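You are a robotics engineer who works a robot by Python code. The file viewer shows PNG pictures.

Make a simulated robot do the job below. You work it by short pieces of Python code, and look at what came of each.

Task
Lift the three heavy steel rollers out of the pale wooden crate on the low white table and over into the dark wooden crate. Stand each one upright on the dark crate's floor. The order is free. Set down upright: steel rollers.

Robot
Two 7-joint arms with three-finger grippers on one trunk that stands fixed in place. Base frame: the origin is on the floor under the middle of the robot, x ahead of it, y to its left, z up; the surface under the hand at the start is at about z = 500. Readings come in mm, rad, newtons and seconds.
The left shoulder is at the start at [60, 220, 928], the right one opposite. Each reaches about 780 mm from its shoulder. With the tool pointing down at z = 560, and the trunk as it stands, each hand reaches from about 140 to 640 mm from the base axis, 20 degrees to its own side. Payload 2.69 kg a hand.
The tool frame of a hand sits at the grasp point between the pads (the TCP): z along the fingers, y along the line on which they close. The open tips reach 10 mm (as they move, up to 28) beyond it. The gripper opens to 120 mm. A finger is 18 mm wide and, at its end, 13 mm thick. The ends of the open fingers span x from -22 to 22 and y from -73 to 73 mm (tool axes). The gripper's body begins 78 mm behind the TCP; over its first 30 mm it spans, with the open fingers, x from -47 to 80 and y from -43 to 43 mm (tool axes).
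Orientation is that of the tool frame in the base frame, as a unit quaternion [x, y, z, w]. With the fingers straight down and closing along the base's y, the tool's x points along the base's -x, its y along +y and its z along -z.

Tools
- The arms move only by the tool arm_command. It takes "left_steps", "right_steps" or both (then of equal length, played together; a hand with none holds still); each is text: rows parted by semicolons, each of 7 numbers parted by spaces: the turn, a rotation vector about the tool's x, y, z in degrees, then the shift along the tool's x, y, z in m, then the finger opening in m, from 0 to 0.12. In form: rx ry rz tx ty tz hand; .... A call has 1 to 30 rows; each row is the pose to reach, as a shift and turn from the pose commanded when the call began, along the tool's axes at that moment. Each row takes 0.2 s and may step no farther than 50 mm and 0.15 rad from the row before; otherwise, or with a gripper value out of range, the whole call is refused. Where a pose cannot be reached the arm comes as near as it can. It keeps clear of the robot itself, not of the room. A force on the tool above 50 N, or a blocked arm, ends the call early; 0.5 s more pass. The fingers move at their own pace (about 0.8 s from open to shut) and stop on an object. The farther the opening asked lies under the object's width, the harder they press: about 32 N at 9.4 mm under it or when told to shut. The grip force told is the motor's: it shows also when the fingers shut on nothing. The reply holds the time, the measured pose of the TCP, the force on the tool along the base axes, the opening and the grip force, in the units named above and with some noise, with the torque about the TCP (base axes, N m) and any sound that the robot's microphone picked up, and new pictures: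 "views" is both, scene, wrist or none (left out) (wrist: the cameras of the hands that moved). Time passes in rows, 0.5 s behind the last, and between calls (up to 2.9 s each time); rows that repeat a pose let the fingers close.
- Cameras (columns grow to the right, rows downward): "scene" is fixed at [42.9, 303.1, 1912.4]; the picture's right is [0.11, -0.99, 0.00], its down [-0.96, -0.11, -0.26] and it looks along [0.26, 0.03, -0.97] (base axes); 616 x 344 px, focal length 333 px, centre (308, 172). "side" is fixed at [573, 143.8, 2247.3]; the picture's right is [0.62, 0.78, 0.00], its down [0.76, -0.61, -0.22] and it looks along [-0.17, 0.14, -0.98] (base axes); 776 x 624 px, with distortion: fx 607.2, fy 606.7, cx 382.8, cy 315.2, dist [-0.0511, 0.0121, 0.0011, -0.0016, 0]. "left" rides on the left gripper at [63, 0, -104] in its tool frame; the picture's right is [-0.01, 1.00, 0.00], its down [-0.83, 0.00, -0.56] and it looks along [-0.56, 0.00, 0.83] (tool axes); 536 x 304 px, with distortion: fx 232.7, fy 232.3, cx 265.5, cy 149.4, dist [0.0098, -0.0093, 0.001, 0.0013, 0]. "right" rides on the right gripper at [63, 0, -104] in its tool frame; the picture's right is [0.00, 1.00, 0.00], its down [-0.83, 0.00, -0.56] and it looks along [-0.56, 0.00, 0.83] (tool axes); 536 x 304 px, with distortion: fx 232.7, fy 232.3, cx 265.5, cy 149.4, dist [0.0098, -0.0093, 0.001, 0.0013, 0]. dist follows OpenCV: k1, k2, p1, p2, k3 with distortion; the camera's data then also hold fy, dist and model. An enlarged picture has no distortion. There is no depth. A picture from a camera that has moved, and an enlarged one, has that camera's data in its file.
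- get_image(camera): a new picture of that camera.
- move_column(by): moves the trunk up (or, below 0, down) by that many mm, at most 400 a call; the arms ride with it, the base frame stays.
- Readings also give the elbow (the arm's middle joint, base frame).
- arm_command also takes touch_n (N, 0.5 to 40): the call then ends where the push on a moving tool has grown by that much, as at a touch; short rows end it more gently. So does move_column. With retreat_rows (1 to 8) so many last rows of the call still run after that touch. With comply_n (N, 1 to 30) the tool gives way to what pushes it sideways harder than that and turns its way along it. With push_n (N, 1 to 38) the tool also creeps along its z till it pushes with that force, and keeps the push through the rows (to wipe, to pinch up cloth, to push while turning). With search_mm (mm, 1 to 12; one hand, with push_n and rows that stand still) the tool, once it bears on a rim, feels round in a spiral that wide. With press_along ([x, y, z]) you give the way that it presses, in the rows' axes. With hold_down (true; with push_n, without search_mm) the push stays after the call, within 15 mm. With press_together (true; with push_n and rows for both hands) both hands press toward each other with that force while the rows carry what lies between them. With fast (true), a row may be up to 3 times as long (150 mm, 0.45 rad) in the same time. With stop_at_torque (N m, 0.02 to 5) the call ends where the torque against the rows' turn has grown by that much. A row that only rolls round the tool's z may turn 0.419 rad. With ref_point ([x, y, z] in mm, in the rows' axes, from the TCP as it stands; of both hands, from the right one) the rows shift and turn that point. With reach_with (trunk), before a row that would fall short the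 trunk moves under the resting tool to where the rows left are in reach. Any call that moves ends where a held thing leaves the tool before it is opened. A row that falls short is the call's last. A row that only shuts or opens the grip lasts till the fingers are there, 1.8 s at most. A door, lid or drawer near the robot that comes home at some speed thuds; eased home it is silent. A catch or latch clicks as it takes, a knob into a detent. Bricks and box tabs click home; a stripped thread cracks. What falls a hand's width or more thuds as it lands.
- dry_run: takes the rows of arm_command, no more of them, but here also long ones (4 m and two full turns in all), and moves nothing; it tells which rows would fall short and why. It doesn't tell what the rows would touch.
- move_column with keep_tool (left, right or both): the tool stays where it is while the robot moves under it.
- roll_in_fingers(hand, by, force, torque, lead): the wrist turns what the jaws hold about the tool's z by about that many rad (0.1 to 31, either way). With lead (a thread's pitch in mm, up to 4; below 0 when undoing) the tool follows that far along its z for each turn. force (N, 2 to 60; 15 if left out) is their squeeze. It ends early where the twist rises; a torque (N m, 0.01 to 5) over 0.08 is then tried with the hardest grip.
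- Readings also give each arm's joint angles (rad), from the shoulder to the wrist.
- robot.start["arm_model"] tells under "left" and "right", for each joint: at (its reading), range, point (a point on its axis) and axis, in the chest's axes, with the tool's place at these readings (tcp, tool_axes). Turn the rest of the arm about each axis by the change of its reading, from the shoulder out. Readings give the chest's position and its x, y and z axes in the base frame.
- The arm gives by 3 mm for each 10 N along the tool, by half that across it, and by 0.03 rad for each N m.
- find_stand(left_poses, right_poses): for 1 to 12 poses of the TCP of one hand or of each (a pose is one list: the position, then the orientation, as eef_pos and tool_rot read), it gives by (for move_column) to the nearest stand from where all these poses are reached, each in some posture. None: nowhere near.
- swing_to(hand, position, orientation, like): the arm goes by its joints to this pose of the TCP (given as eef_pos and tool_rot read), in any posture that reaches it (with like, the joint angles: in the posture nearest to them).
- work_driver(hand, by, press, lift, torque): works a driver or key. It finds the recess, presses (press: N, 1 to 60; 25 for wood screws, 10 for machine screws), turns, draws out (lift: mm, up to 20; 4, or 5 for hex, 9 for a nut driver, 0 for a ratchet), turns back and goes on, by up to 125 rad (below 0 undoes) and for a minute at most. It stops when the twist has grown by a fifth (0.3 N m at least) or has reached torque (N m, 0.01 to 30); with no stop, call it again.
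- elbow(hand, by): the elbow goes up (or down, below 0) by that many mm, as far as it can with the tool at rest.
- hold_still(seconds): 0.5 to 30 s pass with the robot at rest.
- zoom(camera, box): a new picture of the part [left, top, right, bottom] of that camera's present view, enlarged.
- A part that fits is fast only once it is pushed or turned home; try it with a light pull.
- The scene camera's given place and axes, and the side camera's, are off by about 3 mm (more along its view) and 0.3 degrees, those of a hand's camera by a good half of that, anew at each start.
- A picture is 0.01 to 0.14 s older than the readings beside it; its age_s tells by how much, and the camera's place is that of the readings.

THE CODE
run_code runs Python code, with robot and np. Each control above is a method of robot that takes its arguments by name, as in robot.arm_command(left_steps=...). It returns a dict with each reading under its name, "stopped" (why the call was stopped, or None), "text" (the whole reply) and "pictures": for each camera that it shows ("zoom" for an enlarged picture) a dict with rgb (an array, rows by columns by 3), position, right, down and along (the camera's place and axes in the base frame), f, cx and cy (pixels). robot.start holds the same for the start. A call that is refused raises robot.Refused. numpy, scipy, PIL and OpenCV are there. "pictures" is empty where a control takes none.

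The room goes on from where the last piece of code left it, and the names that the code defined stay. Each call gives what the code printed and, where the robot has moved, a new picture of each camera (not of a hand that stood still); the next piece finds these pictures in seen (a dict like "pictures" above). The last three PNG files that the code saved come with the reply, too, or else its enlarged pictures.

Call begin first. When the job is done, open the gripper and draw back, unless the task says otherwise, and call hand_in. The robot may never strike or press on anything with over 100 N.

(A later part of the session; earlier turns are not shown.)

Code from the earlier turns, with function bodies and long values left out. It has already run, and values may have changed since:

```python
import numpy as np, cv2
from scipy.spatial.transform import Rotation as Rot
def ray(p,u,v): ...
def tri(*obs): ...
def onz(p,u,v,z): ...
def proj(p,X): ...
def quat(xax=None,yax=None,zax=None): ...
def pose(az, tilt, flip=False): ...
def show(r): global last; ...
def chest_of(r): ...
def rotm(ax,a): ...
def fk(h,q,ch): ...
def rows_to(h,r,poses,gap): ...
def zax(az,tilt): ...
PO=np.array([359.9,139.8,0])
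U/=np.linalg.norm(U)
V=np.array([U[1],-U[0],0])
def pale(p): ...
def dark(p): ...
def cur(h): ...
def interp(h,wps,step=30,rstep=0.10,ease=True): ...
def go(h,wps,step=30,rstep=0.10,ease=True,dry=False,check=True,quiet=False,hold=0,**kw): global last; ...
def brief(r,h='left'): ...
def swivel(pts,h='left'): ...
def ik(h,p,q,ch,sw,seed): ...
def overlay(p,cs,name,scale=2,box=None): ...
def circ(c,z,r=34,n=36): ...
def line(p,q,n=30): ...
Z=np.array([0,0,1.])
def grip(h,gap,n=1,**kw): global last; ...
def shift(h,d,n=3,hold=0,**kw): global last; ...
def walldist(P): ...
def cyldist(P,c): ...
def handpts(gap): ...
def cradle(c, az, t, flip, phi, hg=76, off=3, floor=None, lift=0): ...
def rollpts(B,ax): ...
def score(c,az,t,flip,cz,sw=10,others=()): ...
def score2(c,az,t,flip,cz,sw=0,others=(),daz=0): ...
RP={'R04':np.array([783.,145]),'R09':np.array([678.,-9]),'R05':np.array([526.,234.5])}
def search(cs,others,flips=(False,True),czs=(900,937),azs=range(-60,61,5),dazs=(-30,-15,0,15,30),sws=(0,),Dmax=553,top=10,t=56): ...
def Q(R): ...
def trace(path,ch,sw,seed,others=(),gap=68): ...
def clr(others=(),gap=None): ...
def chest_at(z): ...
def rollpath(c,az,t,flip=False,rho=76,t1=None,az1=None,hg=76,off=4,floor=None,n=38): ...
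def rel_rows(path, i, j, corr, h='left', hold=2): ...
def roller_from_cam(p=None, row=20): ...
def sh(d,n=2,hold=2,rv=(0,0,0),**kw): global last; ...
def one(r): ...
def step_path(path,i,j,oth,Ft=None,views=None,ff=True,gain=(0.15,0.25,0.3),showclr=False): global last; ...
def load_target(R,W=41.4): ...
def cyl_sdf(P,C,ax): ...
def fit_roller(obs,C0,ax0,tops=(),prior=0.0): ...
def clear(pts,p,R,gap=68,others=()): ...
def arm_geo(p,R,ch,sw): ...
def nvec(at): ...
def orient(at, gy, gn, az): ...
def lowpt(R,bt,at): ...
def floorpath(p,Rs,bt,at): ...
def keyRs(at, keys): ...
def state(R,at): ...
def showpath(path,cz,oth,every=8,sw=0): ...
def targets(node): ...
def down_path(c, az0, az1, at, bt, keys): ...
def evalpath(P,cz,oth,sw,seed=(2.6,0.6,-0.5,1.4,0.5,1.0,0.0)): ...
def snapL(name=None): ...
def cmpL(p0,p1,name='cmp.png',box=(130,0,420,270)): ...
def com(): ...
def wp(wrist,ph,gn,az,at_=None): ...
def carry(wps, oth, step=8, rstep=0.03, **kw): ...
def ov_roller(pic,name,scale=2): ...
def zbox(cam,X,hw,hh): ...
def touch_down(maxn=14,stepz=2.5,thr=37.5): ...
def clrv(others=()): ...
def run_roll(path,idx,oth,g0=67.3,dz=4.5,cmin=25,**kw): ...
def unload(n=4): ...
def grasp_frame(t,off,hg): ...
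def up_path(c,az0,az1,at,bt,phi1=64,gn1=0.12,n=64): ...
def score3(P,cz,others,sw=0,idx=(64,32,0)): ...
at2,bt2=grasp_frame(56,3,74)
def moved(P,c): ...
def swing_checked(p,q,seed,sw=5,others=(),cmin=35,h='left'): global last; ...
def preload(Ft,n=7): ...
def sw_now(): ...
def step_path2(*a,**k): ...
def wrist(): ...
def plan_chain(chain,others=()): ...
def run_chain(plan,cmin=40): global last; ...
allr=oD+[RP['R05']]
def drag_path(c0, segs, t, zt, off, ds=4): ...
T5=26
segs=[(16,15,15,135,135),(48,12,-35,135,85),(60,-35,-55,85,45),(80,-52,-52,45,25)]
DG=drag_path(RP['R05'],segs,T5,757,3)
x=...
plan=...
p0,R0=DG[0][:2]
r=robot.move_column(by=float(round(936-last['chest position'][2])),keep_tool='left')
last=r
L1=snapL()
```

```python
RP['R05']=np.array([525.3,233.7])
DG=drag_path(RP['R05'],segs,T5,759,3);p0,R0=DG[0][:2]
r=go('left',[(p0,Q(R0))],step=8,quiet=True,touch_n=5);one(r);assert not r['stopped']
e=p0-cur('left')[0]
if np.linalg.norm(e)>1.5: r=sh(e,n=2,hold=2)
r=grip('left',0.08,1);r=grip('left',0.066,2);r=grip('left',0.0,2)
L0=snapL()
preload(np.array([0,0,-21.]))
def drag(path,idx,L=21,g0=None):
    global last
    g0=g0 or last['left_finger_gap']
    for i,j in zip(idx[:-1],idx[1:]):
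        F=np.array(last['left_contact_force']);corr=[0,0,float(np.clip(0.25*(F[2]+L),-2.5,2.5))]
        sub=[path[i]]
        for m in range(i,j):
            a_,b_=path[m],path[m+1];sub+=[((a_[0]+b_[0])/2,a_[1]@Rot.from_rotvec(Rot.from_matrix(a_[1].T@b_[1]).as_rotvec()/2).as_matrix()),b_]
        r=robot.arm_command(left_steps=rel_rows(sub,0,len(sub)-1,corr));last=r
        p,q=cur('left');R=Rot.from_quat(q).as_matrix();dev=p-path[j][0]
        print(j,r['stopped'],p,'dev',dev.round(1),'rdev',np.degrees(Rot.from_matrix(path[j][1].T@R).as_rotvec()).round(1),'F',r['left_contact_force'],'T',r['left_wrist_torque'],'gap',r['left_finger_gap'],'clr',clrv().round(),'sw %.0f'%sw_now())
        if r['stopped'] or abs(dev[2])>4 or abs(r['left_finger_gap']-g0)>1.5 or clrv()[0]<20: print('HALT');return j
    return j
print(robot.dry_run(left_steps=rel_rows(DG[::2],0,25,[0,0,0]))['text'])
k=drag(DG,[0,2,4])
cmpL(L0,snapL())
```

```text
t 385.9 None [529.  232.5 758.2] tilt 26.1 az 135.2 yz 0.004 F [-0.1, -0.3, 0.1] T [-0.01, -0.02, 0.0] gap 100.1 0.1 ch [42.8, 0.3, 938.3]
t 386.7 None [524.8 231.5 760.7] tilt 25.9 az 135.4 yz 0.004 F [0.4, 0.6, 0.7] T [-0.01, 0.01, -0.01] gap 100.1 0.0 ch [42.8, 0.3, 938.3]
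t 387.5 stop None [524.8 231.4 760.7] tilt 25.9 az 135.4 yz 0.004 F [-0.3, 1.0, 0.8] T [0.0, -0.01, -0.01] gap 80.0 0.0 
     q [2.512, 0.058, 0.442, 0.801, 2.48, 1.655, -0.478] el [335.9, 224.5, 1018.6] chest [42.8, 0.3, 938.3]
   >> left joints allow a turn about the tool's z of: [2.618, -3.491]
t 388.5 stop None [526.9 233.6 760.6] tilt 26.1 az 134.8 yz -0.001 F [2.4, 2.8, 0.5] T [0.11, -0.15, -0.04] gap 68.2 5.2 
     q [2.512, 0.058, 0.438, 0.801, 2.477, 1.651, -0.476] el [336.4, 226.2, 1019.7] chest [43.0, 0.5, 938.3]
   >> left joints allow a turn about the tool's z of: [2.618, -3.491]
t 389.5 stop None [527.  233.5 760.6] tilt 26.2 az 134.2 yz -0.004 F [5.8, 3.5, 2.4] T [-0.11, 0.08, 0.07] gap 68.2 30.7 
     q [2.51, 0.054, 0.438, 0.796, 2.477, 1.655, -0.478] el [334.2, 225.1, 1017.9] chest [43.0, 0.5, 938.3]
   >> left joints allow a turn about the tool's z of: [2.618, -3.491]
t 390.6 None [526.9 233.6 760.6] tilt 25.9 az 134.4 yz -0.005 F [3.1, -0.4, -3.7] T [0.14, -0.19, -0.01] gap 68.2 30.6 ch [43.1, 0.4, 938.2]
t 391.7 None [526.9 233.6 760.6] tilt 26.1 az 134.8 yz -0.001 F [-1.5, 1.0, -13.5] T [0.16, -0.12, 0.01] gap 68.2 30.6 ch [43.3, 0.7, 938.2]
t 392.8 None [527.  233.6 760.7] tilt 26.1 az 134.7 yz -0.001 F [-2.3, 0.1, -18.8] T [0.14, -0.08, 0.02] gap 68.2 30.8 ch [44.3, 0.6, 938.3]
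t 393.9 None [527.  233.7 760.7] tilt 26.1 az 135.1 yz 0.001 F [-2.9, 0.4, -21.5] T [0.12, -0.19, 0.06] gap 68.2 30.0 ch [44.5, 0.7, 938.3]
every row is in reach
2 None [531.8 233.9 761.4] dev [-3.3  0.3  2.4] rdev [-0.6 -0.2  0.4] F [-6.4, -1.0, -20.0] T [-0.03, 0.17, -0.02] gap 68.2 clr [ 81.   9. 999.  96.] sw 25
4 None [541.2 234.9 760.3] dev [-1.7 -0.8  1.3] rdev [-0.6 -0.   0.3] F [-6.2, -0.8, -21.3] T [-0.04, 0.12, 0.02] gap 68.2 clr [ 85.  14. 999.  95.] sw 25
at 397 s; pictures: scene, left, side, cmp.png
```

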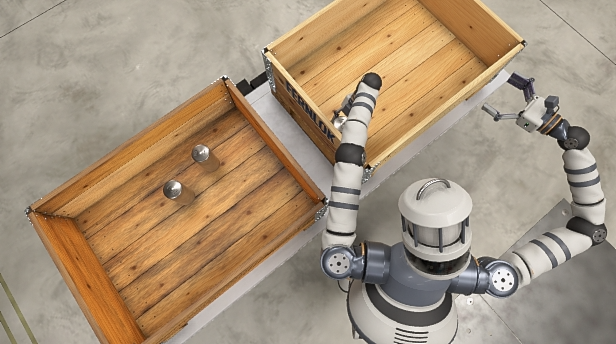

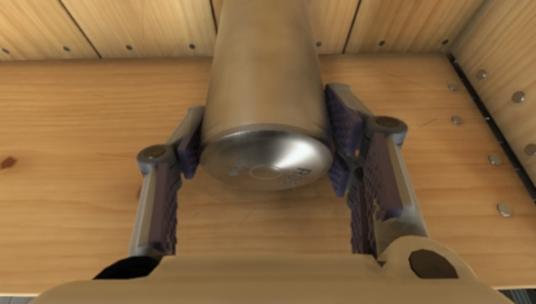

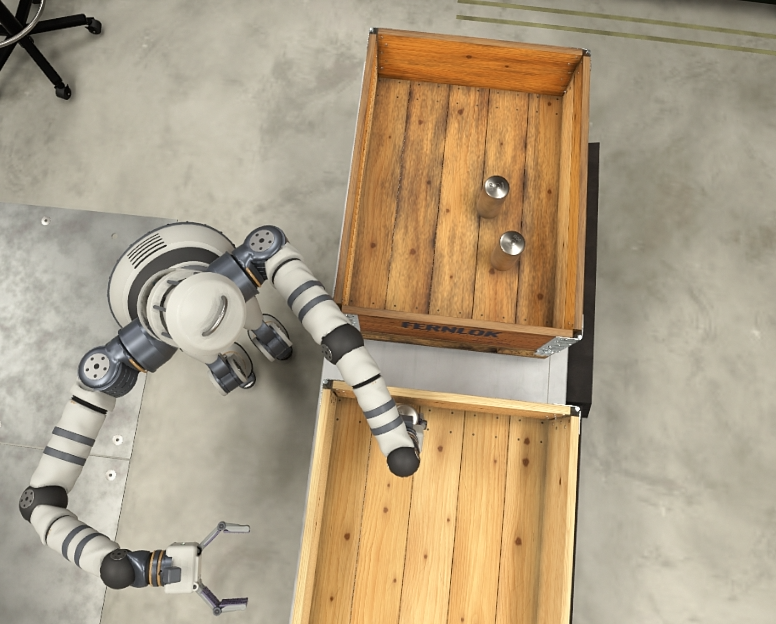

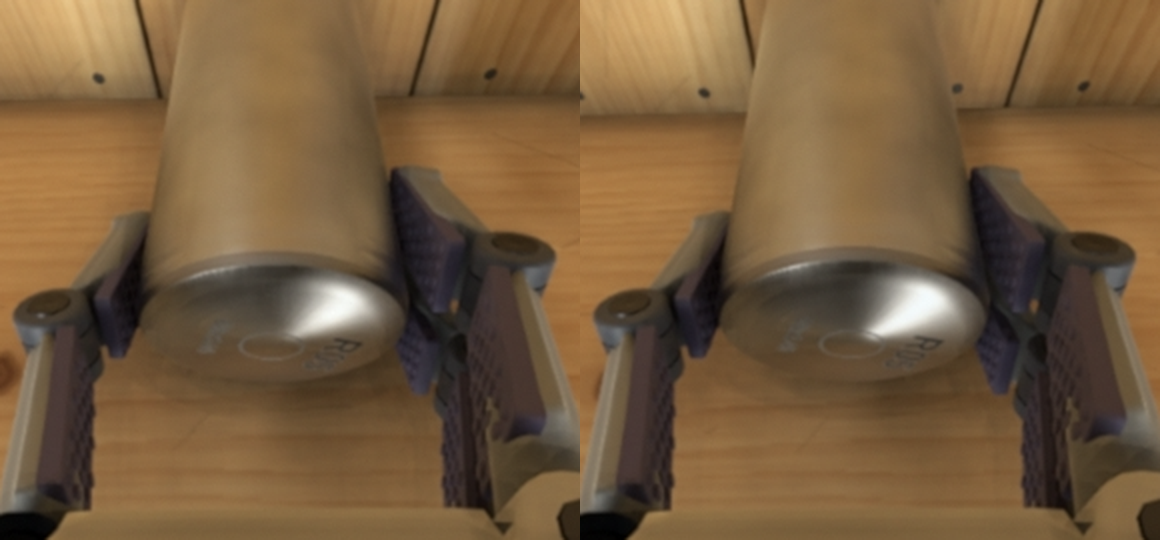

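```python
k=drag(DG,[4,7,10,13,16,20,24,28],L=20)
cmpL(L0,snapL())
```

```text
7 None [552. 239. 761.] dev [-2.3  2.4  2. ] rdev [-0.3 -0.4  0.3] F [-6.3, 3.3, -17.0] T [0.07, 0.25, 0.0] gap 68.2 clr [ 89.  10. 999.  96.] sw 25
10 None [564.7 237.1 762.1] dev [-0.9  2.   3.1] rdev [-0.3 -0.3  0.1] F [-3.6, 4.6, -17.7] T [0.1, -0.07, 0.01] gap 68.2 clr [ 95.  13. 999.  97.] sw 25
13 None [574.5 234.3 762. ] dev [-1.9  2.9  3. ] rdev [-0.6 -0.3  0.3] F [-3.8, 4.8, -19.4] T [0.1, 0.15, -0.01] gap 68.2 clr [ 97.  16. 999.  96.] sw 26
16 None [585.  230.7 762.1] dev [-1.2  5.2  3.1] rdev [-0.8 -0.3  0.3] F [-3.5, 6.9, -19.4] T [0.21, 0.22, 0.0] gap 68.2 clr [ 98.  23. 999.  96.] sw 25
20 None [597.3 219.7 763.4] dev [-1.   3.8  4.4] rdev [-0.3 -0.   0. ] F [-2.1, 4.4, -21.5] T [0.0, -0.03, -0.01] gap 68.2 clr [104.  40. 999.  98.] sw 26
HALT
at 406 s; pictures: scene, left, side, cmp.png
```

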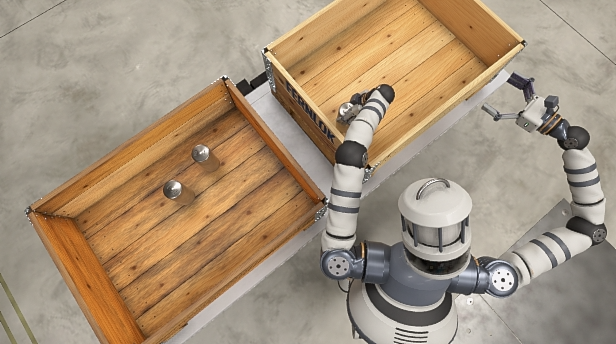

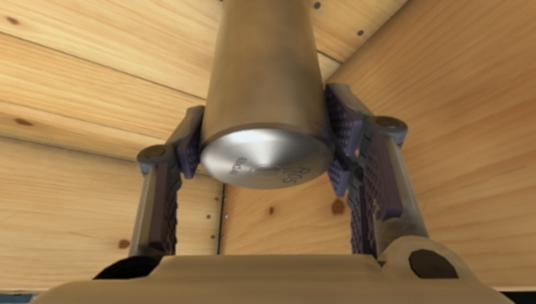

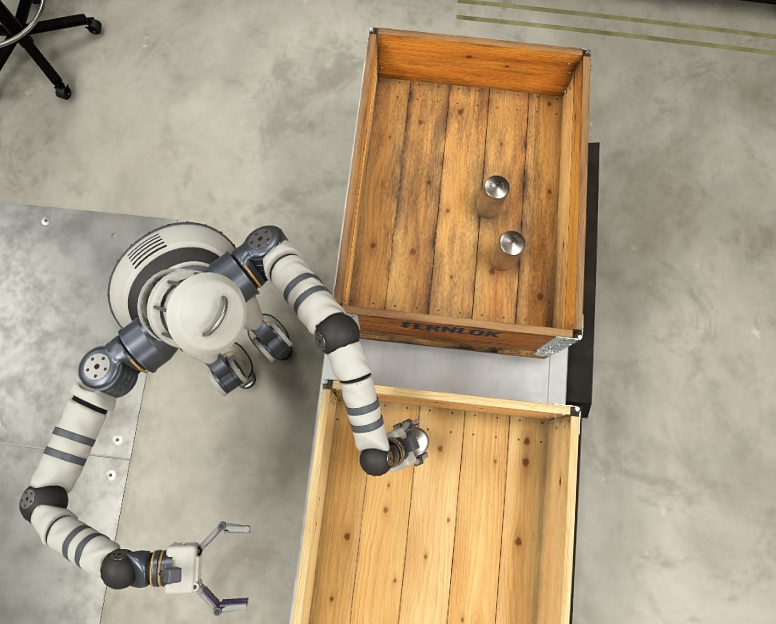

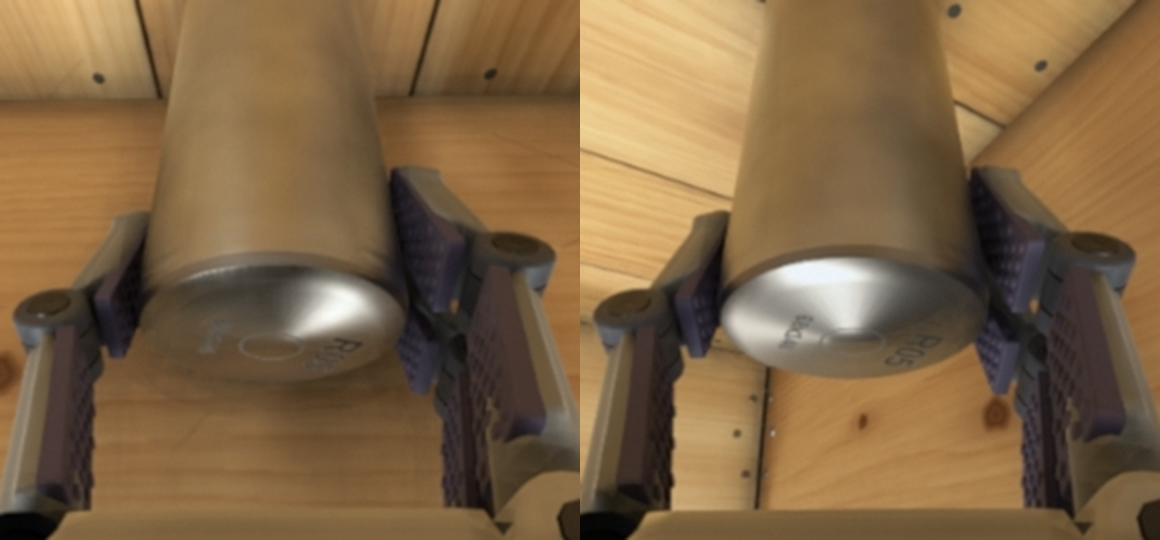

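```python
DG=[(p+Z*4,R,B,ax) for p,R,B,ax in DG]
k=drag(DG,[20,24,28,32,36,40,44,48,51],L=16)
cmpL(L0,snapL())
```

```text
24 None [608.8 208.9 762.6] dev [-0.7  3.7 -0.4] rdev [-0.6 -0.2  0.2] F [-2.8, 6.5, -13.9] T [0.12, 0.03, 0.01] gap 68.2 clr [109.  57. 999.  97.] sw 28
28 None [619.2 198.8 763.7] dev [-0.5  5.3  0.7] rdev [-0.4  0.3 -0.2] F [-3.5, 5.1, -17.1] T [0.06, 0.0, 0.01] gap 68.2 clr [113.  72. 999.  99.] sw 30
32 None [627.4 186.3 762.9] dev [-1.6  5.2 -0.1] rdev [-0.7  0.1  0.2] F [-1.8, 7.8, -14.4] T [0.15, 0.16, -0.05] gap 68.2 clr [113.  73. 999.  97.] sw 32
36 None [637.2 172.6 762.9] dev [-1.5  4.  -0.1] rdev [-1.   0.   0.1] F [-4.2, 7.2, -15.7] T [0.18, 0.12, -0.03] gap 68.2 clr [110.  69. 999.  97.] sw 33
40 None [645.8 159.3 762.8] dev [-2.6  3.1 -0.2] rdev [-0.9  0.3  0.2] F [-4.0, 7.0, -15.8] T [0.28, 0.16, 0.0] gap 68.2 clr [108.  66. 999.  97.] sw 35
44 None [657.3 148.4 761.3] dev [-0.9  4.6 -1.7] rdev [-0.5  0.3 -0. ] F [-2.8, 5.1, -15.1] T [-0.01, -0.02, 0.0] gap 68.2 clr [105.  67. 999.  96.] sw 36
48 None [666.3 134.1 763.2] dev [-1.6  2.8  0.2] rdev [-0.1  0.2  0.1] F [-2.9, 5.1, -17.6] T [-0.02, -0.04, 0.04] gap 68.2 clr [102.  65. 999.  98.] sw 38
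51 None [673.1 126.9 763.1] dev [-2.1  4.9  0.1] rdev [-0.5  0.4  0. ] F [-4.3, 5.4, -14.9] T [0.09, 0.05, 0.02] gap 68.2 clr [ 99.  66. 999.  98.] sw 39
at 422 s; pictures: scene, left, side, cmp.png
```

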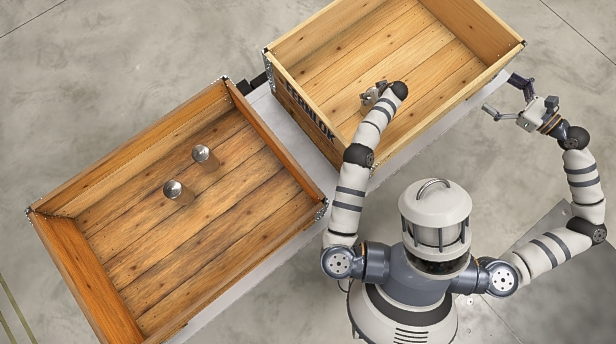

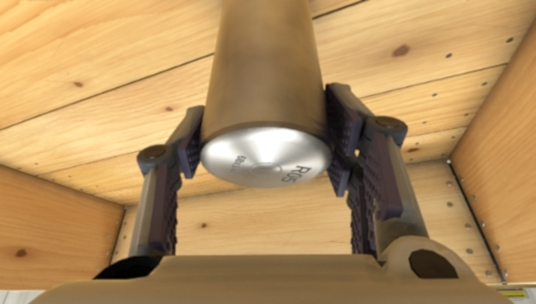

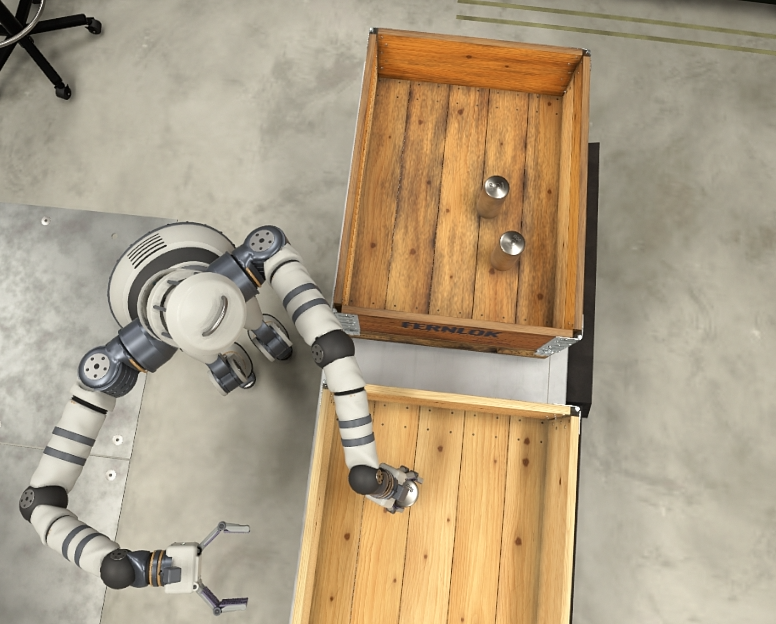

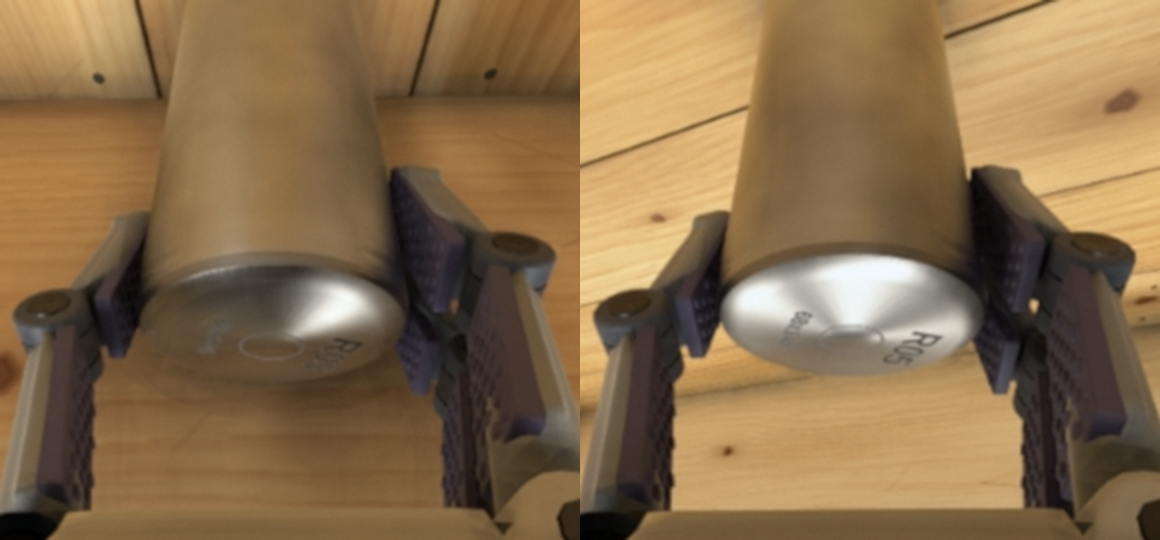

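```python
unload()
r=grip('left',0.0665,2);r=grip('left',0.074,1);r=grip('left',0.10,1)
L1=snapL()
p,q=cur('left');c5=p[:2]+3*np.array([np.cos(np.radians(25)),np.sin(np.radians(25))]);print(c5)
r=go('left',[(p+[-8,-3,70],q)],step=12,quiet=True);one(r);clr([c5])
for c,a0,a1 in (([762,146],5,27),([755,150],8,30),([750,160],12,35),([765,150],0,28)):
    for cz in (915,936):
        P=up_path(c,a0,a1,at2,bt2,phi1=63,gn1=0.22,n=64)
        print(c,a0,a1,cz,[tuple(np.round(score3(P,cz,[],sw,idx=(64,48,32,0))).tolist()) for sw in (-12,0,12,24)])
R_=Rot.from_quat(pose(8,56)).as_matrix()
for z in (750,707):
    p_=np.array([c5[0]-12,c5[1]-2,z])
    print(z,[np.round(clear(arm_geo(p_,R_,chest_at(936),sw)[0],p_,R_,100)) for sw in (-10,0,15,30)])
```

```text
t 423.2 None [672.7 127.3 763. ] tilt 25.7 az 25.8 yz 0.005 F [-4.1, 6.9, -9.4] T [0.0, 0.04, -0.02] gap 68.2 30.2 ch [43.9, 0.8, 938.1]
t 424.3 None [673.6 127.5 763.1] tilt 25.8 az 24.7 yz -0.003 F [-6.1, 5.9, -3.2] T [-0.1, 0.06, 0.0] gap 68.2 30.4 ch [42.0, 0.2, 938.1]
t 425.4 None [673.1 128.  762.9] tilt 25.9 az 24.5 yz -0.006 F [-3.5, 5.8, -3.6] T [-0.23, -0.13, -0.01] gap 68.2 30.3 ch [42.1, 0.1, 938.1]
t 426.5 None [673.1 128.  762.9] tilt 26.0 az 24.4 yz -0.006 F [-3.0, 5.5, -2.4] T [-0.24, -0.09, -0.01] gap 68.2 30.0 ch [42.0, 0.1, 938.1]
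t 428.2 stop None [673.  129.1 763.6] tilt 26.1 az 24.6 yz -0.005 F [2.9, 1.1, 1.8] T [0.04, -0.08, 0.02] gap 68.2 5.2 
     q [2.443, -0.005, 0.738, 0.756, 2.021, 1.08, -2.053] el [340.9, 200.3, 1003.3] chest [42.1, -0.2, 938.1]
   >> left joints allow a turn about the tool's z of: [0.873, -5.236]
t 429.5 stop None [672.4 126.6 762.1] tilt 25.8 az 25.3 yz 0.004 F [0.1, -0.4, -0.6] T [0.03, 0.0, 0.02] gap 74.2 0.0 
     q [2.436, -0.012, 0.74, 0.74, 2.023, 1.093, -2.068] el [340.9, 194.3, 1001.7] chest [42.1, -0.3, 938.1]
   >> left joints allow a turn about the tool's z of: [0.873, -5.236]
t 430.5 stop None [671.2 129.  762.1] tilt 25.8 az 25.3 yz 0.004 F [-0.7, 0.6, -0.1] T [0.0, 0.0, -0.01] gap 100.0 0.1 
     q [2.438, -0.01, 0.74, 0.745, 2.023, 1.091, -2.068] el [342.0, 198.5, 1002.5] chest [42.1, -0.3, 938.1]
   >> left joints allow a turn about the tool's z of: [0.873, -5.236]
[673.919 130.268]
t 432.5 None [664.9 123.8 831.7] tilt 25.8 az 25.1 yz 0.002 F [0.2, -0.6, 0.1] T [0.0, -0.01, 0.02] gap 100.0 0.0 ch [42.1, -0.3, 938.1]
   clr arm/hand/other/floor [114.  86.  43. 177.] D 545 sw 41 fk-meas [-1.4 -1.5 -0.2]
[762, 146] 5 27 915 [(25.0, 526.0, 110.0), (35.0, 526.0, 110.0), (31.0, 526.0, 110.0), (22.0, 526.0, 110.0)]
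[762, 146] 5 27 936 [(26.0, 532.0, 110.0), (35.0, 532.0, 110.0), (32.0, 532.0, 110.0), (24.0, 532.0, 110.0)]
[755, 150] 8 30 915 [(19.0, 522.0, 101.0), (28.0, 522.0, 101.0), (33.0, 522.0, 101.0), (24.0, 522.0, 101.0)]
[755, 150] 8 30 936 [(20.0, 527.0, 101.0), (29.0, 527.0, 101.0), (35.0, 527.0, 101.0), (26.0, 527.0, 101.0)]
[750, 160] 12 35 915 [(14.0, 520.0, 90.0), (23.0, 520.0, 90.0), (31.0, 520.0, 90.0), (27.0, 520.0, 90.0)]
[750, 160] 12 35 936 [(15.0, 525.0, 90.0), (24.0, 525.0, 90.0), (31.0, 525.0, 90.0), (29.0, 525.0, 90.0)]
[765, 150] 0 28 915 [(27.0, 526.0, 112.0), (36.0, 526.0, 112.0), (31.0, 526.0, 112.0), (22.0, 526.0, 112.0)]
[765, 150] 0 28 936 [(28.0, 532.0, 112.0), (36.0, 532.0, 112.0), (32.0, 532.0, 112.0), (24.0, 532.0, 112.0)]
750 [array([ 26.,  51., 999.,  92.]), array([ 26.,  51., 999.,  92.]), array([ 26.,  51., 999.,  92.]), array([ 26.,  51., 999.,  92.])]
707 [array([  6.,  51., 999.,  49.]), array([  8.,  51., 999.,  49.]), array([ 10.,  51., 999.,  49.]), array([ 10.,  51., 999.,  49.])]
at 432 s; pictures: scene, left, side
```

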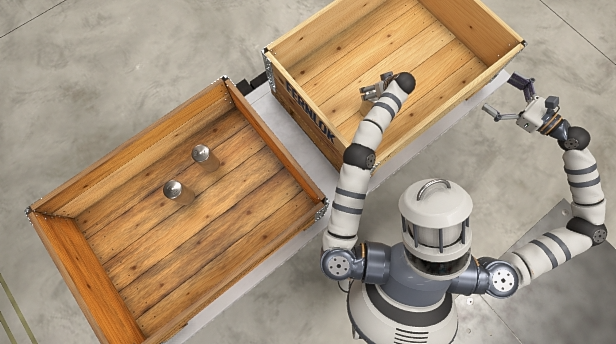

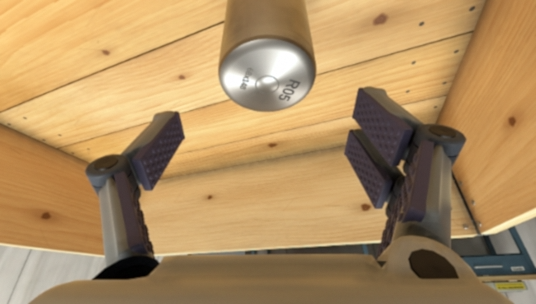

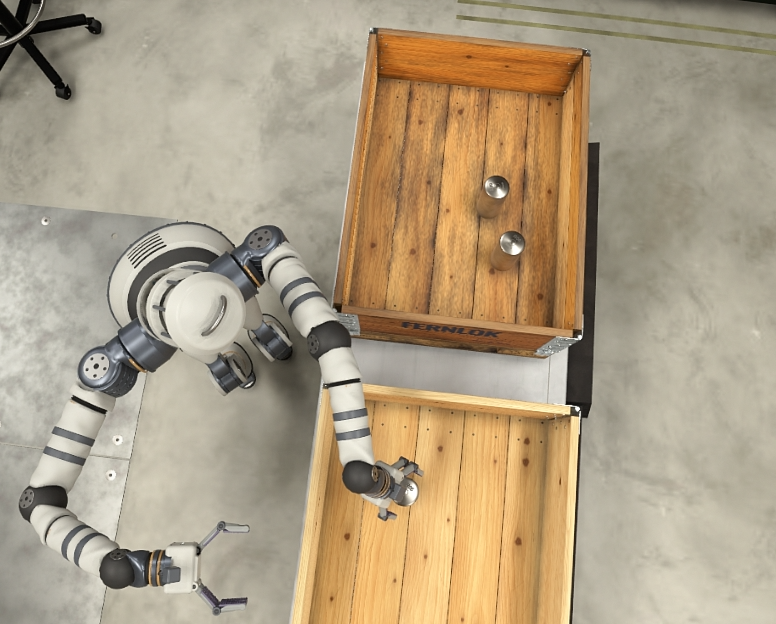

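```python
c5=onz(seen['left'],267.5,83,780.5)[:2];print(c5)
tgt5=np.array([763.,147]);d=tgt5-c5;hd=np.degrees(np.arctan2(d[1],d[0]))
DG=drag_path(c5,[(np.linalg.norm(d),hd,hd,10,10)],46,750,5);p0,R0=DG[0][:2]
b_=np.array([np.cos(np.radians(10)),np.sin(np.radians(10)),0])
r=go('left',[(p0-8*b_+Z*80,Q(R0))],step=12,rstep=0.05,quiet=True);one(r);clr([c5])
r=robot.elbow(hand='left',by=40);last=r;one(r);clr([c5])
r=go('left',[(p0-8*b_+Z*15,Q(R0)),(p0,Q(R0))],step=8,quiet=True,touch_n=5);one(r);clr([]);assert not r['stopped']
L1=snapL();overlay(L1,[circ(c5,778,33)],'o1.png')
```

```text
[673.636 127.376]
t 435.0 None [659.8 122.8 828.8] tilt 45.9 az 9.7 yz -0.003 F [0.7, 0.5, -0.4] T [-0.02, -0.02, -0.01] gap 100.0 0.1 ch [42.1, -0.2, 938.4]
   clr arm/hand/other/floor [105.  55.  38. 171.] D 463 sw 28 fk-meas [-1.8  0.2  0.9]
t 435.9 None [659.9 122.8 828.6] tilt 46.0 az 9.8 yz -0.004 F [-0.8, 0.5, 0.2] T [0.04, 0.0, 0.01] gap 100.0 0.2 ch [42.1, -0.3, 938.5]
   clr arm/hand/other/floor [105.  55.  38. 171.] D 463 sw 7 fk-meas [-1.4  0.   1.5]
t 439.8 None [667.3 127.9 750.8] tilt 45.8 az 10.3 yz 0.004 F [0.3, 0.3, -0.1] T [0.02, -0.02, 0.01] gap 100.0 0.1 ch [42.1, -0.3, 938.4]
   clr arm/hand/other/floor [ 60.  55. 999.  93.] D 467 sw 3 fk-meas [-1.6 -1.4 -0.2]
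at 440 s; pictures: scene, left, side, o1.png
```

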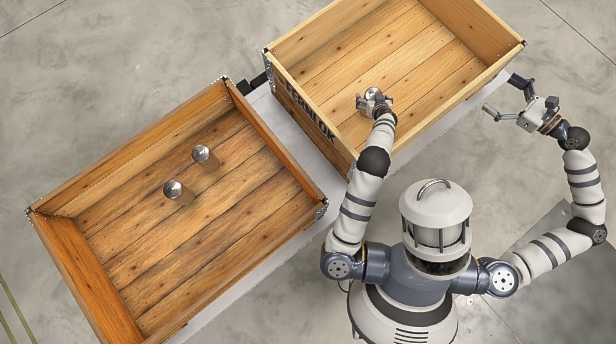

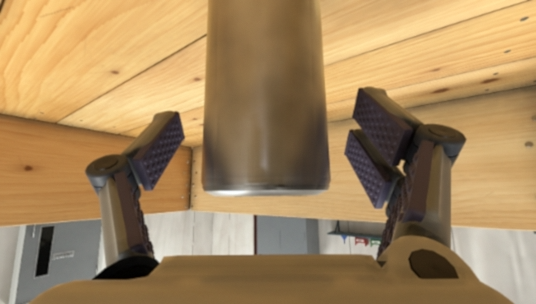

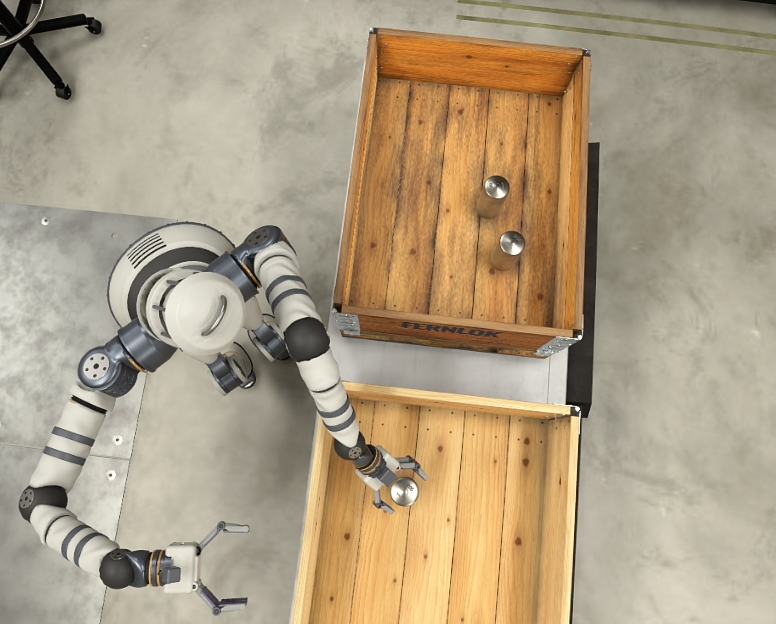

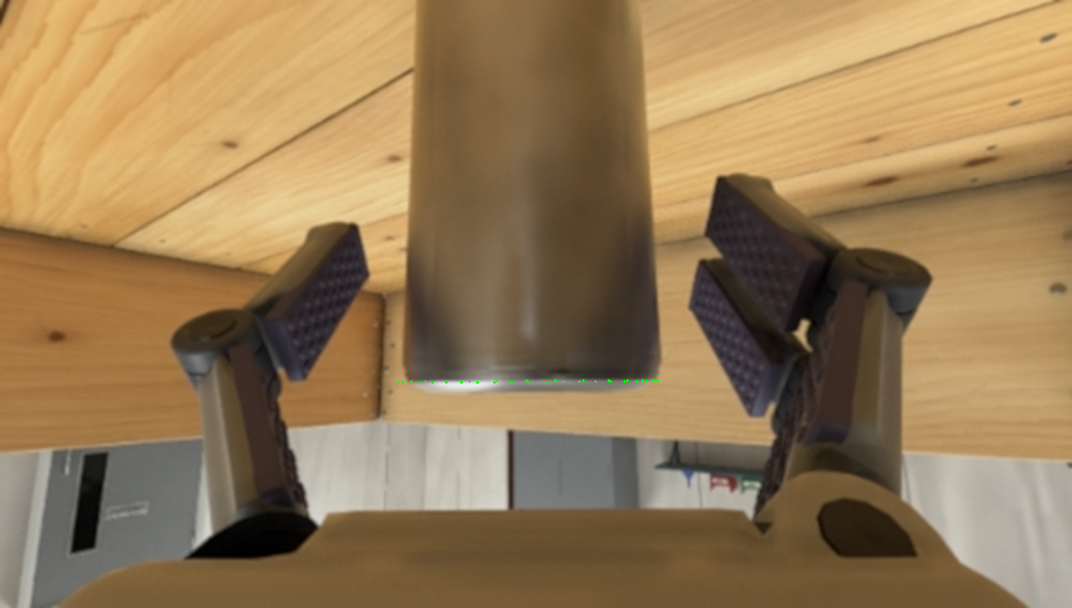

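```python
r=sh(4*b_+[0,0,-1],n=2,hold=1)
r=grip('left',0.078,1);r=grip('left',0.066,2);r=grip('left',0.0,2)
L0=snapL()
preload(np.array([0,0,-15.]))
p,q=cur('left');c5=p[:2]+6*b_[:2];d=tgt5-c5;hd=np.degrees(np.arctan2(d[1],d[0]))
DG=drag_path(c5,[(np.linalg.norm(d)+3,hd,hd,10,8)],46,p[2],6);n=len(DG)-1
print(robot.dry_run(left_steps=rel_rows(DG,0,n,[0,0,0]))['text'])
k=drag(DG,[0,2,5,9,13,17,n],L=15)
cmpL(L0,snapL())
```

```text
t 440.6 None [672.  129.4 749.7] tilt 45.9 az 10.1 yz 0.002 F [-0.4, -0.2, -0.4] T [0.02, 0.02, 0.02] gap 100.0 0.0 ch [42.1, -0.3, 938.4]
t 441.3 stop None [672.  129.3 749.8] tilt 46.4 az 10.1 yz 0.001 F [-0.2, 0.3, -0.2] T [0.0, -0.01, 0.05] gap 78.2 0.1 
     q [2.712, -0.18, 0.187, 1.363, 1.658, 0.347, -1.396] el [310.3, 165.6, 1069.0] chest [42.1, -0.3, 938.4]
   >> left joints allow a turn about the tool's z of: [1.571, -5.061]
t 442.3 stop None [672.4 128.3 750.4] tilt 46.4 az 9.9 yz 0.000 F [0.6, -2.4, 0.8] T [-0.02, 0.0, -0.01] gap 66.9 3.6 
     q [2.714, -0.182, 0.188, 1.363, 1.656, 0.346, -1.396] el [310.3, 165.6, 1069.0] chest [43.2, -0.4, 937.8]
   >> left joints allow a turn about the tool's z of: [1.571, -5.061]
t 443.5 stop None [672.4 128.3 750.5] tilt 46.4 az 9.9 yz 0.000 F [1.2, -3.7, 0.4] T [-0.01, -0.03, 0.02] gap 66.9 31.3 
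     q [2.714, -0.182, 0.187, 1.365, 1.656, 0.346, -1.395] el [310.3, 165.6, 1069.0] chest [43.2, -0.4, 937.8]
   >> left joints allow a turn about the tool's z of: [1.571, -5.061]
t 444.6 None [672.4 128.3 750.5] tilt 46.2 az 10.1 yz 0.002 F [-3.0, -1.3, -2.1] T [0.0, 0.04, -0.06] gap 66.9 31.0 ch [43.1, -0.2, 937.8]
t 445.7 None [672.5 128.2 750.6] tilt 46.1 az 10.3 yz 0.006 F [-1.6, -1.5, -7.4] T [0.07, 0.05, 0.0] gap 66.9 30.4 ch [43.5, -0.2, 937.8]
t 446.8 None [672.4 128.1 750.8] tilt 45.9 az 10.8 yz 0.012 F [-1.8, -0.7, -15.7] T [0.37, 0.05, 0.0] gap 66.9 30.0 ch [44.3, 0.1, 937.9]
every row is in reach
2 None [677.2 129.7 751.6] dev [-3.2 -0.1  0.8] rdev [-0.8  0.2  0.2] F [-6.9, -0.1, -14.0] T [0.23, 0.21, 0.06] gap 66.2 clr [ 68.  63. 999.  85.] sw 6
5 None [691.2 131.  753.4] dev [-1.1 -1.3  2.6] rdev [-0.2  0.2  0.2] F [-6.7, -1.8, -14.3] T [0.14, 0.11, 0.07] gap 66.2 clr [ 76.  74. 999.  87.] sw 10
9 None [708.  134.3 752. ] dev [-0.2 -1.4  1.2] rdev [-0.6  0.1  0.3] F [-4.8, -0.3, -14.9] T [0.25, -0.06, 0.06] gap 66.2 clr [ 88.  89. 999.  86.] sw 14
13 None [723.1 137.7 752.3] dev [-1.1 -1.4  1.5] rdev [-0.8  0.1  0.3] F [-6.7, 0.2, -15.2] T [0.25, -0.05, 0.07] gap 66.2 clr [ 98. 102. 999.  86.] sw 18
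17 None [738.  143.1 751.5] dev [-2.1  0.6  0.7] rdev [-0.7  0.3  0.2] F [-6.4, -0.7, -13.8] T [0.15, -0.1, 0.02] gap 66.2 clr [ 98. 117. 999.  85.] sw 23
22 None [756.7 147.2 752.8] dev [-3.3  0.4  2. ] rdev [-0.6  0.8  0.2] F [-9.8, -0.1, -13.7] T [0.17, 0.32, 0.11] gap 66.2 clr [ 82. 134. 999.  86.] sw 31
at 459 s; pictures: scene, left, side, cmp.png
```

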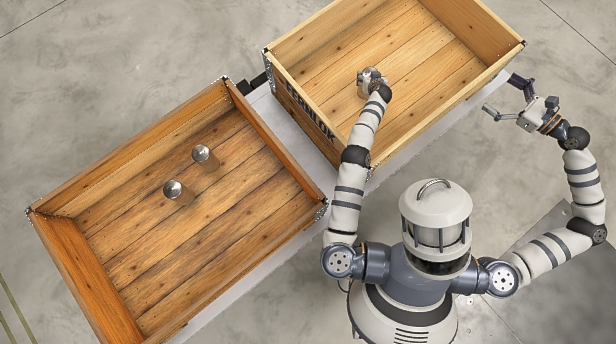

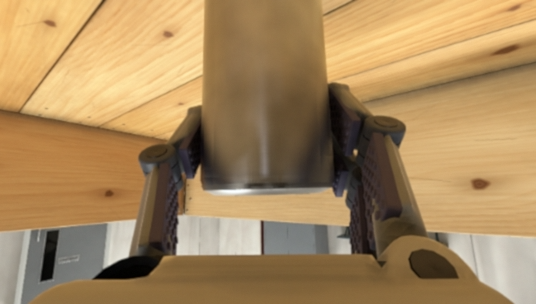

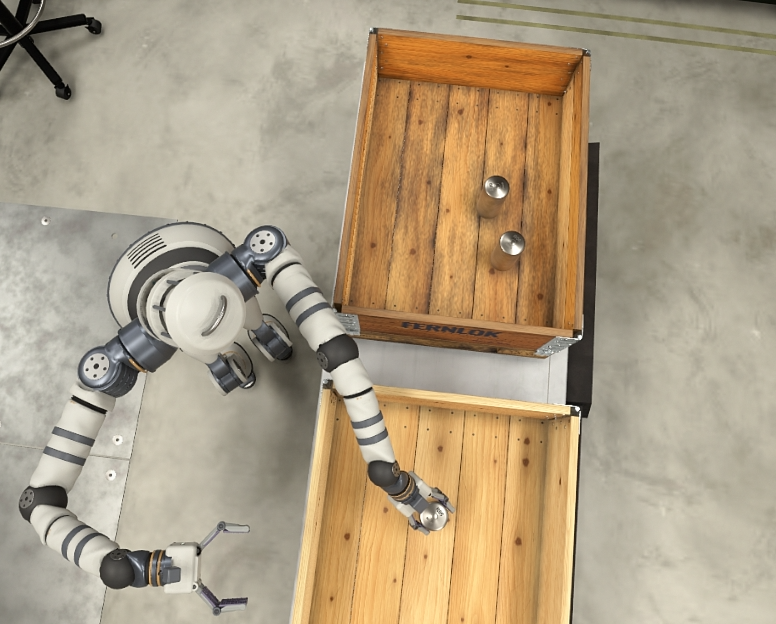

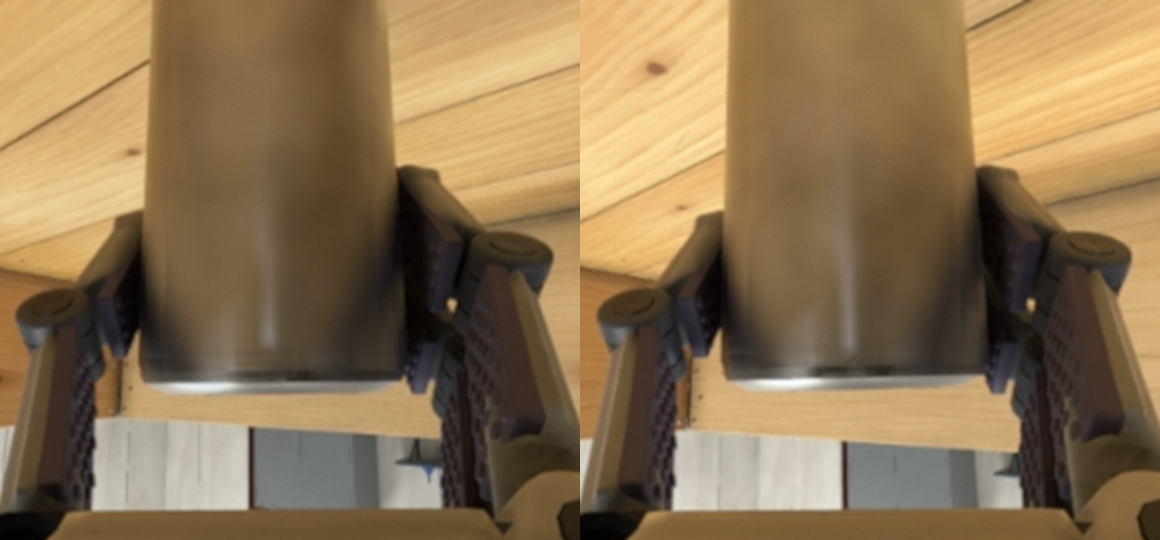

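```python
unload()
r=grip('left',0.0655,2);r=grip('left',0.074,1);r=grip('left',0.10,1)
p,q=cur('left');c5=p[:2]+6*b_[:2];print(c5)
R0=Rot.from_quat(pose(5,56)).as_matrix();back=np.array([np.cos(np.radians(5)),np.sin(np.radians(5)),0])
pc=np.array([c5[0],c5[1],707.5])
r=go('left',[(pc-18*back+Z*45,Q(R0))],step=6,rstep=0.04,quiet=True);one(r);clr([])
r=robot.elbow(hand='left',by=40);last=r;one(r);clr([])
r=go('left',[(pc-16*back,Q(R0))],step=10,touch_n=5,quiet=True);one(r);clr([])
L1=snapL();overlay(L1,[],'o1.png')
```

```text
t 459.9 None [755.4 146.  752. ] tilt 45.8 az 8.8 yz 0.008 F [-7.8, -1.5, -9.5] T [0.2, 0.2, 0.05] gap 66.2 29.4 ch [43.3, -1.1, 938.4]
t 461.0 None [754.9 145.7 751.8] tilt 46.0 az 8.7 yz 0.009 F [-9.1, -2.0, -5.9] T [0.28, 0.09, 0.11] gap 66.2 29.2 ch [43.0, -1.2, 938.4]
t 462.1 None [755.1 146.  752.5] tilt 46.2 az 9.0 yz 0.012 F [-7.7, -2.3, -3.6] T [0.34, -0.02, 0.09] gap 66.2 29.7 ch [43.0, -1.2, 938.4]
t 463.2 None [754.8 145.7 752.4] tilt 46.6 az 9.2 yz 0.016 F [-6.5, -2.6, -3.0] T [0.44, -0.02, 0.07] gap 66.2 29.3 ch [43.4, -0.5, 937.8]
t 464.5 stop None [755.2 144.5 751.9] tilt 46.7 az 9.2 yz 0.015 F [-0.8, -2.6, -0.3] T [0.03, 0.03, 0.03] gap 66.2 3.7 
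     q [2.354, -0.028, 0.508, 0.689, 1.909, 0.59, -2.166] el [347.8, 197.0, 973.7] chest [43.8, -0.4, 937.8]
   >> left joints allow a turn about the tool's z of: [0.873, -5.411]
t 465.5 stop None [753.6 146.  750.6] tilt 46.1 az 9.4 yz 0.018 F [0.5, 0.4, -0.3] T [-0.02, 0.01, -0.03] gap 74.3 0.1 
     q [2.347, -0.026, 0.517, 0.679, 1.918, 0.599, -2.183] el [350.4, 197.8, 972.4] chest [43.7, -0.3, 937.8]
   >> left joints allow a turn about the tool's z of: [0.873, -5.411]
t 466.5 stop None [753.6 146.  750.5] tilt 46.1 az 9.4 yz 0.018 F [0.3, -0.2, 0.9] T [0.02, 0.02, 0.03] gap 99.0 0.0 
     q [2.347, -0.026, 0.517, 0.679, 1.918, 0.599, -2.183] el [352.4, 199.1, 972.8] chest [43.7, -0.3, 937.8]
   >> left joints allow a turn about the tool's z of: [0.873, -5.411]
[759.509 147.042]
t 468.3 None [741.5 145.1 750.8] tilt 56.1 az 4.5 yz -0.012 F [0.1, 1.0, -1.0] T [0.01, 0.02, 0.01] gap 99.0 0.0 ch [42.7, -0.0, 936.8]
   clr arm/hand/other/floor [ 85. 124. 999.  92.] D 510 sw 5 fk-meas [-0.4 -0.8  0.1]
t 468.7 None [741.3 144.8 750.3] tilt 56.1 az 4.5 yz -0.012 F [0.5, 0.0, -0.5] T [-0.01, -0.01, -0.02] gap 99.0 0.0 ch [42.7, -0.0, 936.9]
   clr arm/hand/other/floor [ 85. 124. 999.  91.] D 510 sw 5 fk-meas [ 0.1 -1.3  1.3]
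t 471.1 None [742.8 143.9 709.5] tilt 56.0 az 4.9 yz -0.004 F [-0.1, -0.4, 0.2] T [0.02, 0.02, 0.01] gap 99.0 0.0 ch [42.7, -0.0, 936.9]
   clr arm/hand/other/floor [ 58. 124. 999.  51.] D 517 sw 7 fk-meas [-0.5  0.5 -1.6]
at 471 s; pictures: scene, left, side, o1.png
```

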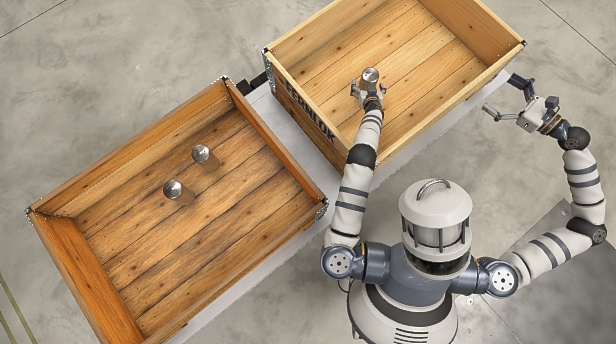

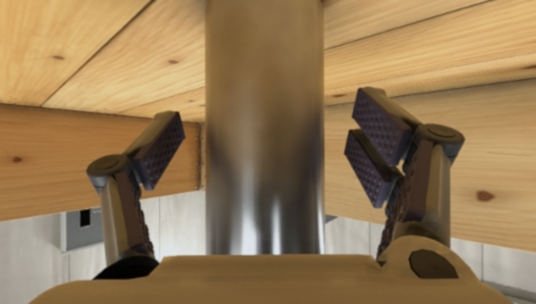

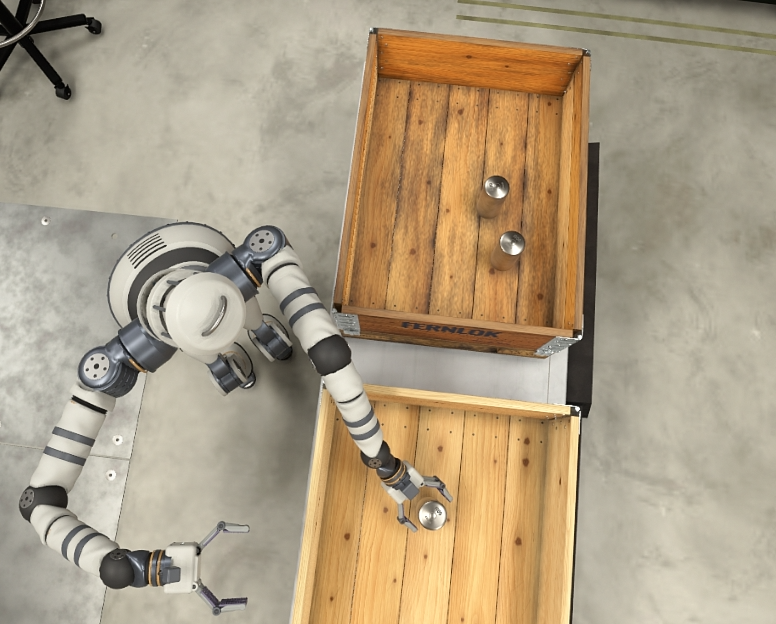

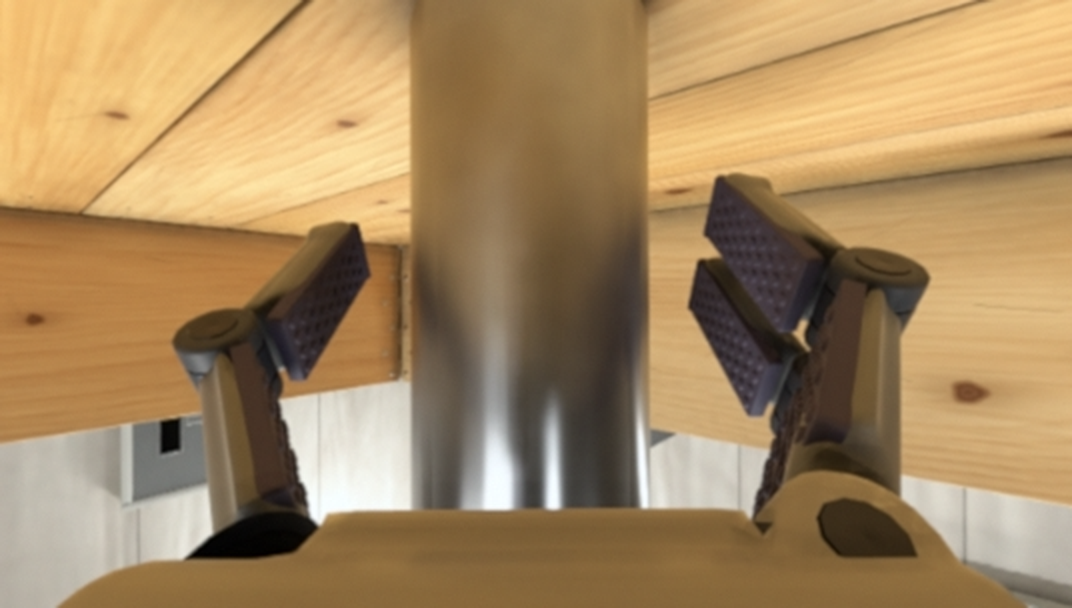

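```python
p,q=cur('left');left_=np.cross(Z,back)
tgt=p+back*14.4-left_*0.8;tgt[2]=707.0
r=go('left',[(tgt,Q(R0))],step=4,quiet=True,hold=2);one(r)
e=tgt-cur('left')[0]
if np.linalg.norm(e)>1.8: r=sh(0.7*e,n=2,hold=2)
r=grip('left',0.078,1);r=grip('left',0.066,2);r=grip('left',0.0,2)
preload(np.array([0,0,-20.]));clr([])
L0=snapL();overlay(L0,[],'o1.png')
```

```text
t 472.8 None [758.5 145.  706.6] tilt 56.0 az 4.7 yz -0.005 F [-0.3, 0.0, -0.5] T [0.0, 0.04, 0.03] gap 99.0 0.0 ch [42.7, -0.0, 936.9]
t 473.6 stop None [758.5 144.9 706.5] tilt 56.0 az 5.0 yz 0.005 F [0.4, 0.0, -0.7] T [0.01, 0.01, 0.0] gap 78.2 0.1 
     q [2.335, -0.131, 0.126, 0.859, 1.408, 0.258, -1.349] el [349.8, 179.3, 964.6] chest [42.7, -0.0, 936.9]
   >> left joints allow a turn about the tool's z of: [1.745, -5.411]
t 474.6 stop None [758.3 145.  706.6] tilt 56.0 az 5.2 yz 0.006 F [0.8, -0.3, -0.2] T [0.03, -0.01, 0.06] gap 66.7 1.5 
     q [2.337, -0.133, 0.126, 0.862, 1.407, 0.26, -1.346] el [347.0, 175.7, 961.5] chest [42.8, -0.0, 936.9]
   >> left joints allow a turn about the tool's z of: [1.745, -5.411]
t 476.1 stop None [758.1 144.9 706.5] tilt 56.1 az 4.8 yz 0.005 F [0.1, -0.6, 0.6] T [-0.03, -0.01, -0.04] gap 66.7 31.2 
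     q [2.339, -0.131, 0.122, 0.867, 1.386, 0.251, -1.326] el [349.0, 175.9, 966.8] chest [42.7, -0.0, 936.9]
   >> left joints allow a turn about the tool's z of: [1.745, -5.411]
t 477.2 None [758.2 145.  706.5] tilt 56.1 az 4.8 yz 0.005 F [-1.2, -2.5, -5.3] T [-0.01, -0.08, -0.01] gap 66.7 31.3 ch [43.0, -0.1, 936.8]
t 478.3 None [758.2 145.  706.5] tilt 56.0 az 4.6 yz 0.003 F [-0.8, -2.8, -10.5] T [0.0, -0.09, -0.05] gap 66.7 31.1 ch [45.1, 0.3, 937.5]
t 479.4 None [758.2 144.9 706.5] tilt 55.9 az 4.7 yz 0.006 F [-2.8, 1.3, -14.7] T [0.06, -0.12, -0.07] gap 66.7 31.2 ch [45.2, 0.6, 937.5]
t 480.5 None [758.2 144.9 706.6] tilt 55.8 az 4.9 yz 0.007 F [-1.6, 1.7, -23.1] T [0.11, -0.04, -0.03] gap 66.7 31.3 ch [45.8, 0.0, 937.4]
t 481.6 None [758.2 144.9 706.6] tilt 55.9 az 4.9 yz 0.007 F [3.6, -0.8, -22.3] T [0.12, -0.02, 0.04] gap 66.7 31.7 ch [46.1, -0.2, 937.4]
t 482.7 None [758.2 144.9 706.6] tilt 55.9 az 4.9 yz 0.007 F [-2.9, 0.4, -23.9] T [0.13, -0.07, 0.04] gap 66.7 31.5 ch [45.8, -0.2, 937.4]
t 483.8 None [758.2 144.9 706.6] tilt 55.9 az 4.9 yz 0.007 F [-1.4, 0.2, -20.3] T [0.14, 0.07, 0.03] gap 66.7 31.4 ch [45.6, -0.3, 937.4]
   clr arm/hand/other/floor [ 58. 136. 999.  41.] D 531 sw 5 fk-meas [ 1.  -0.3  0.7]
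at 484 s; pictures: scene, left, side, o1.png
```

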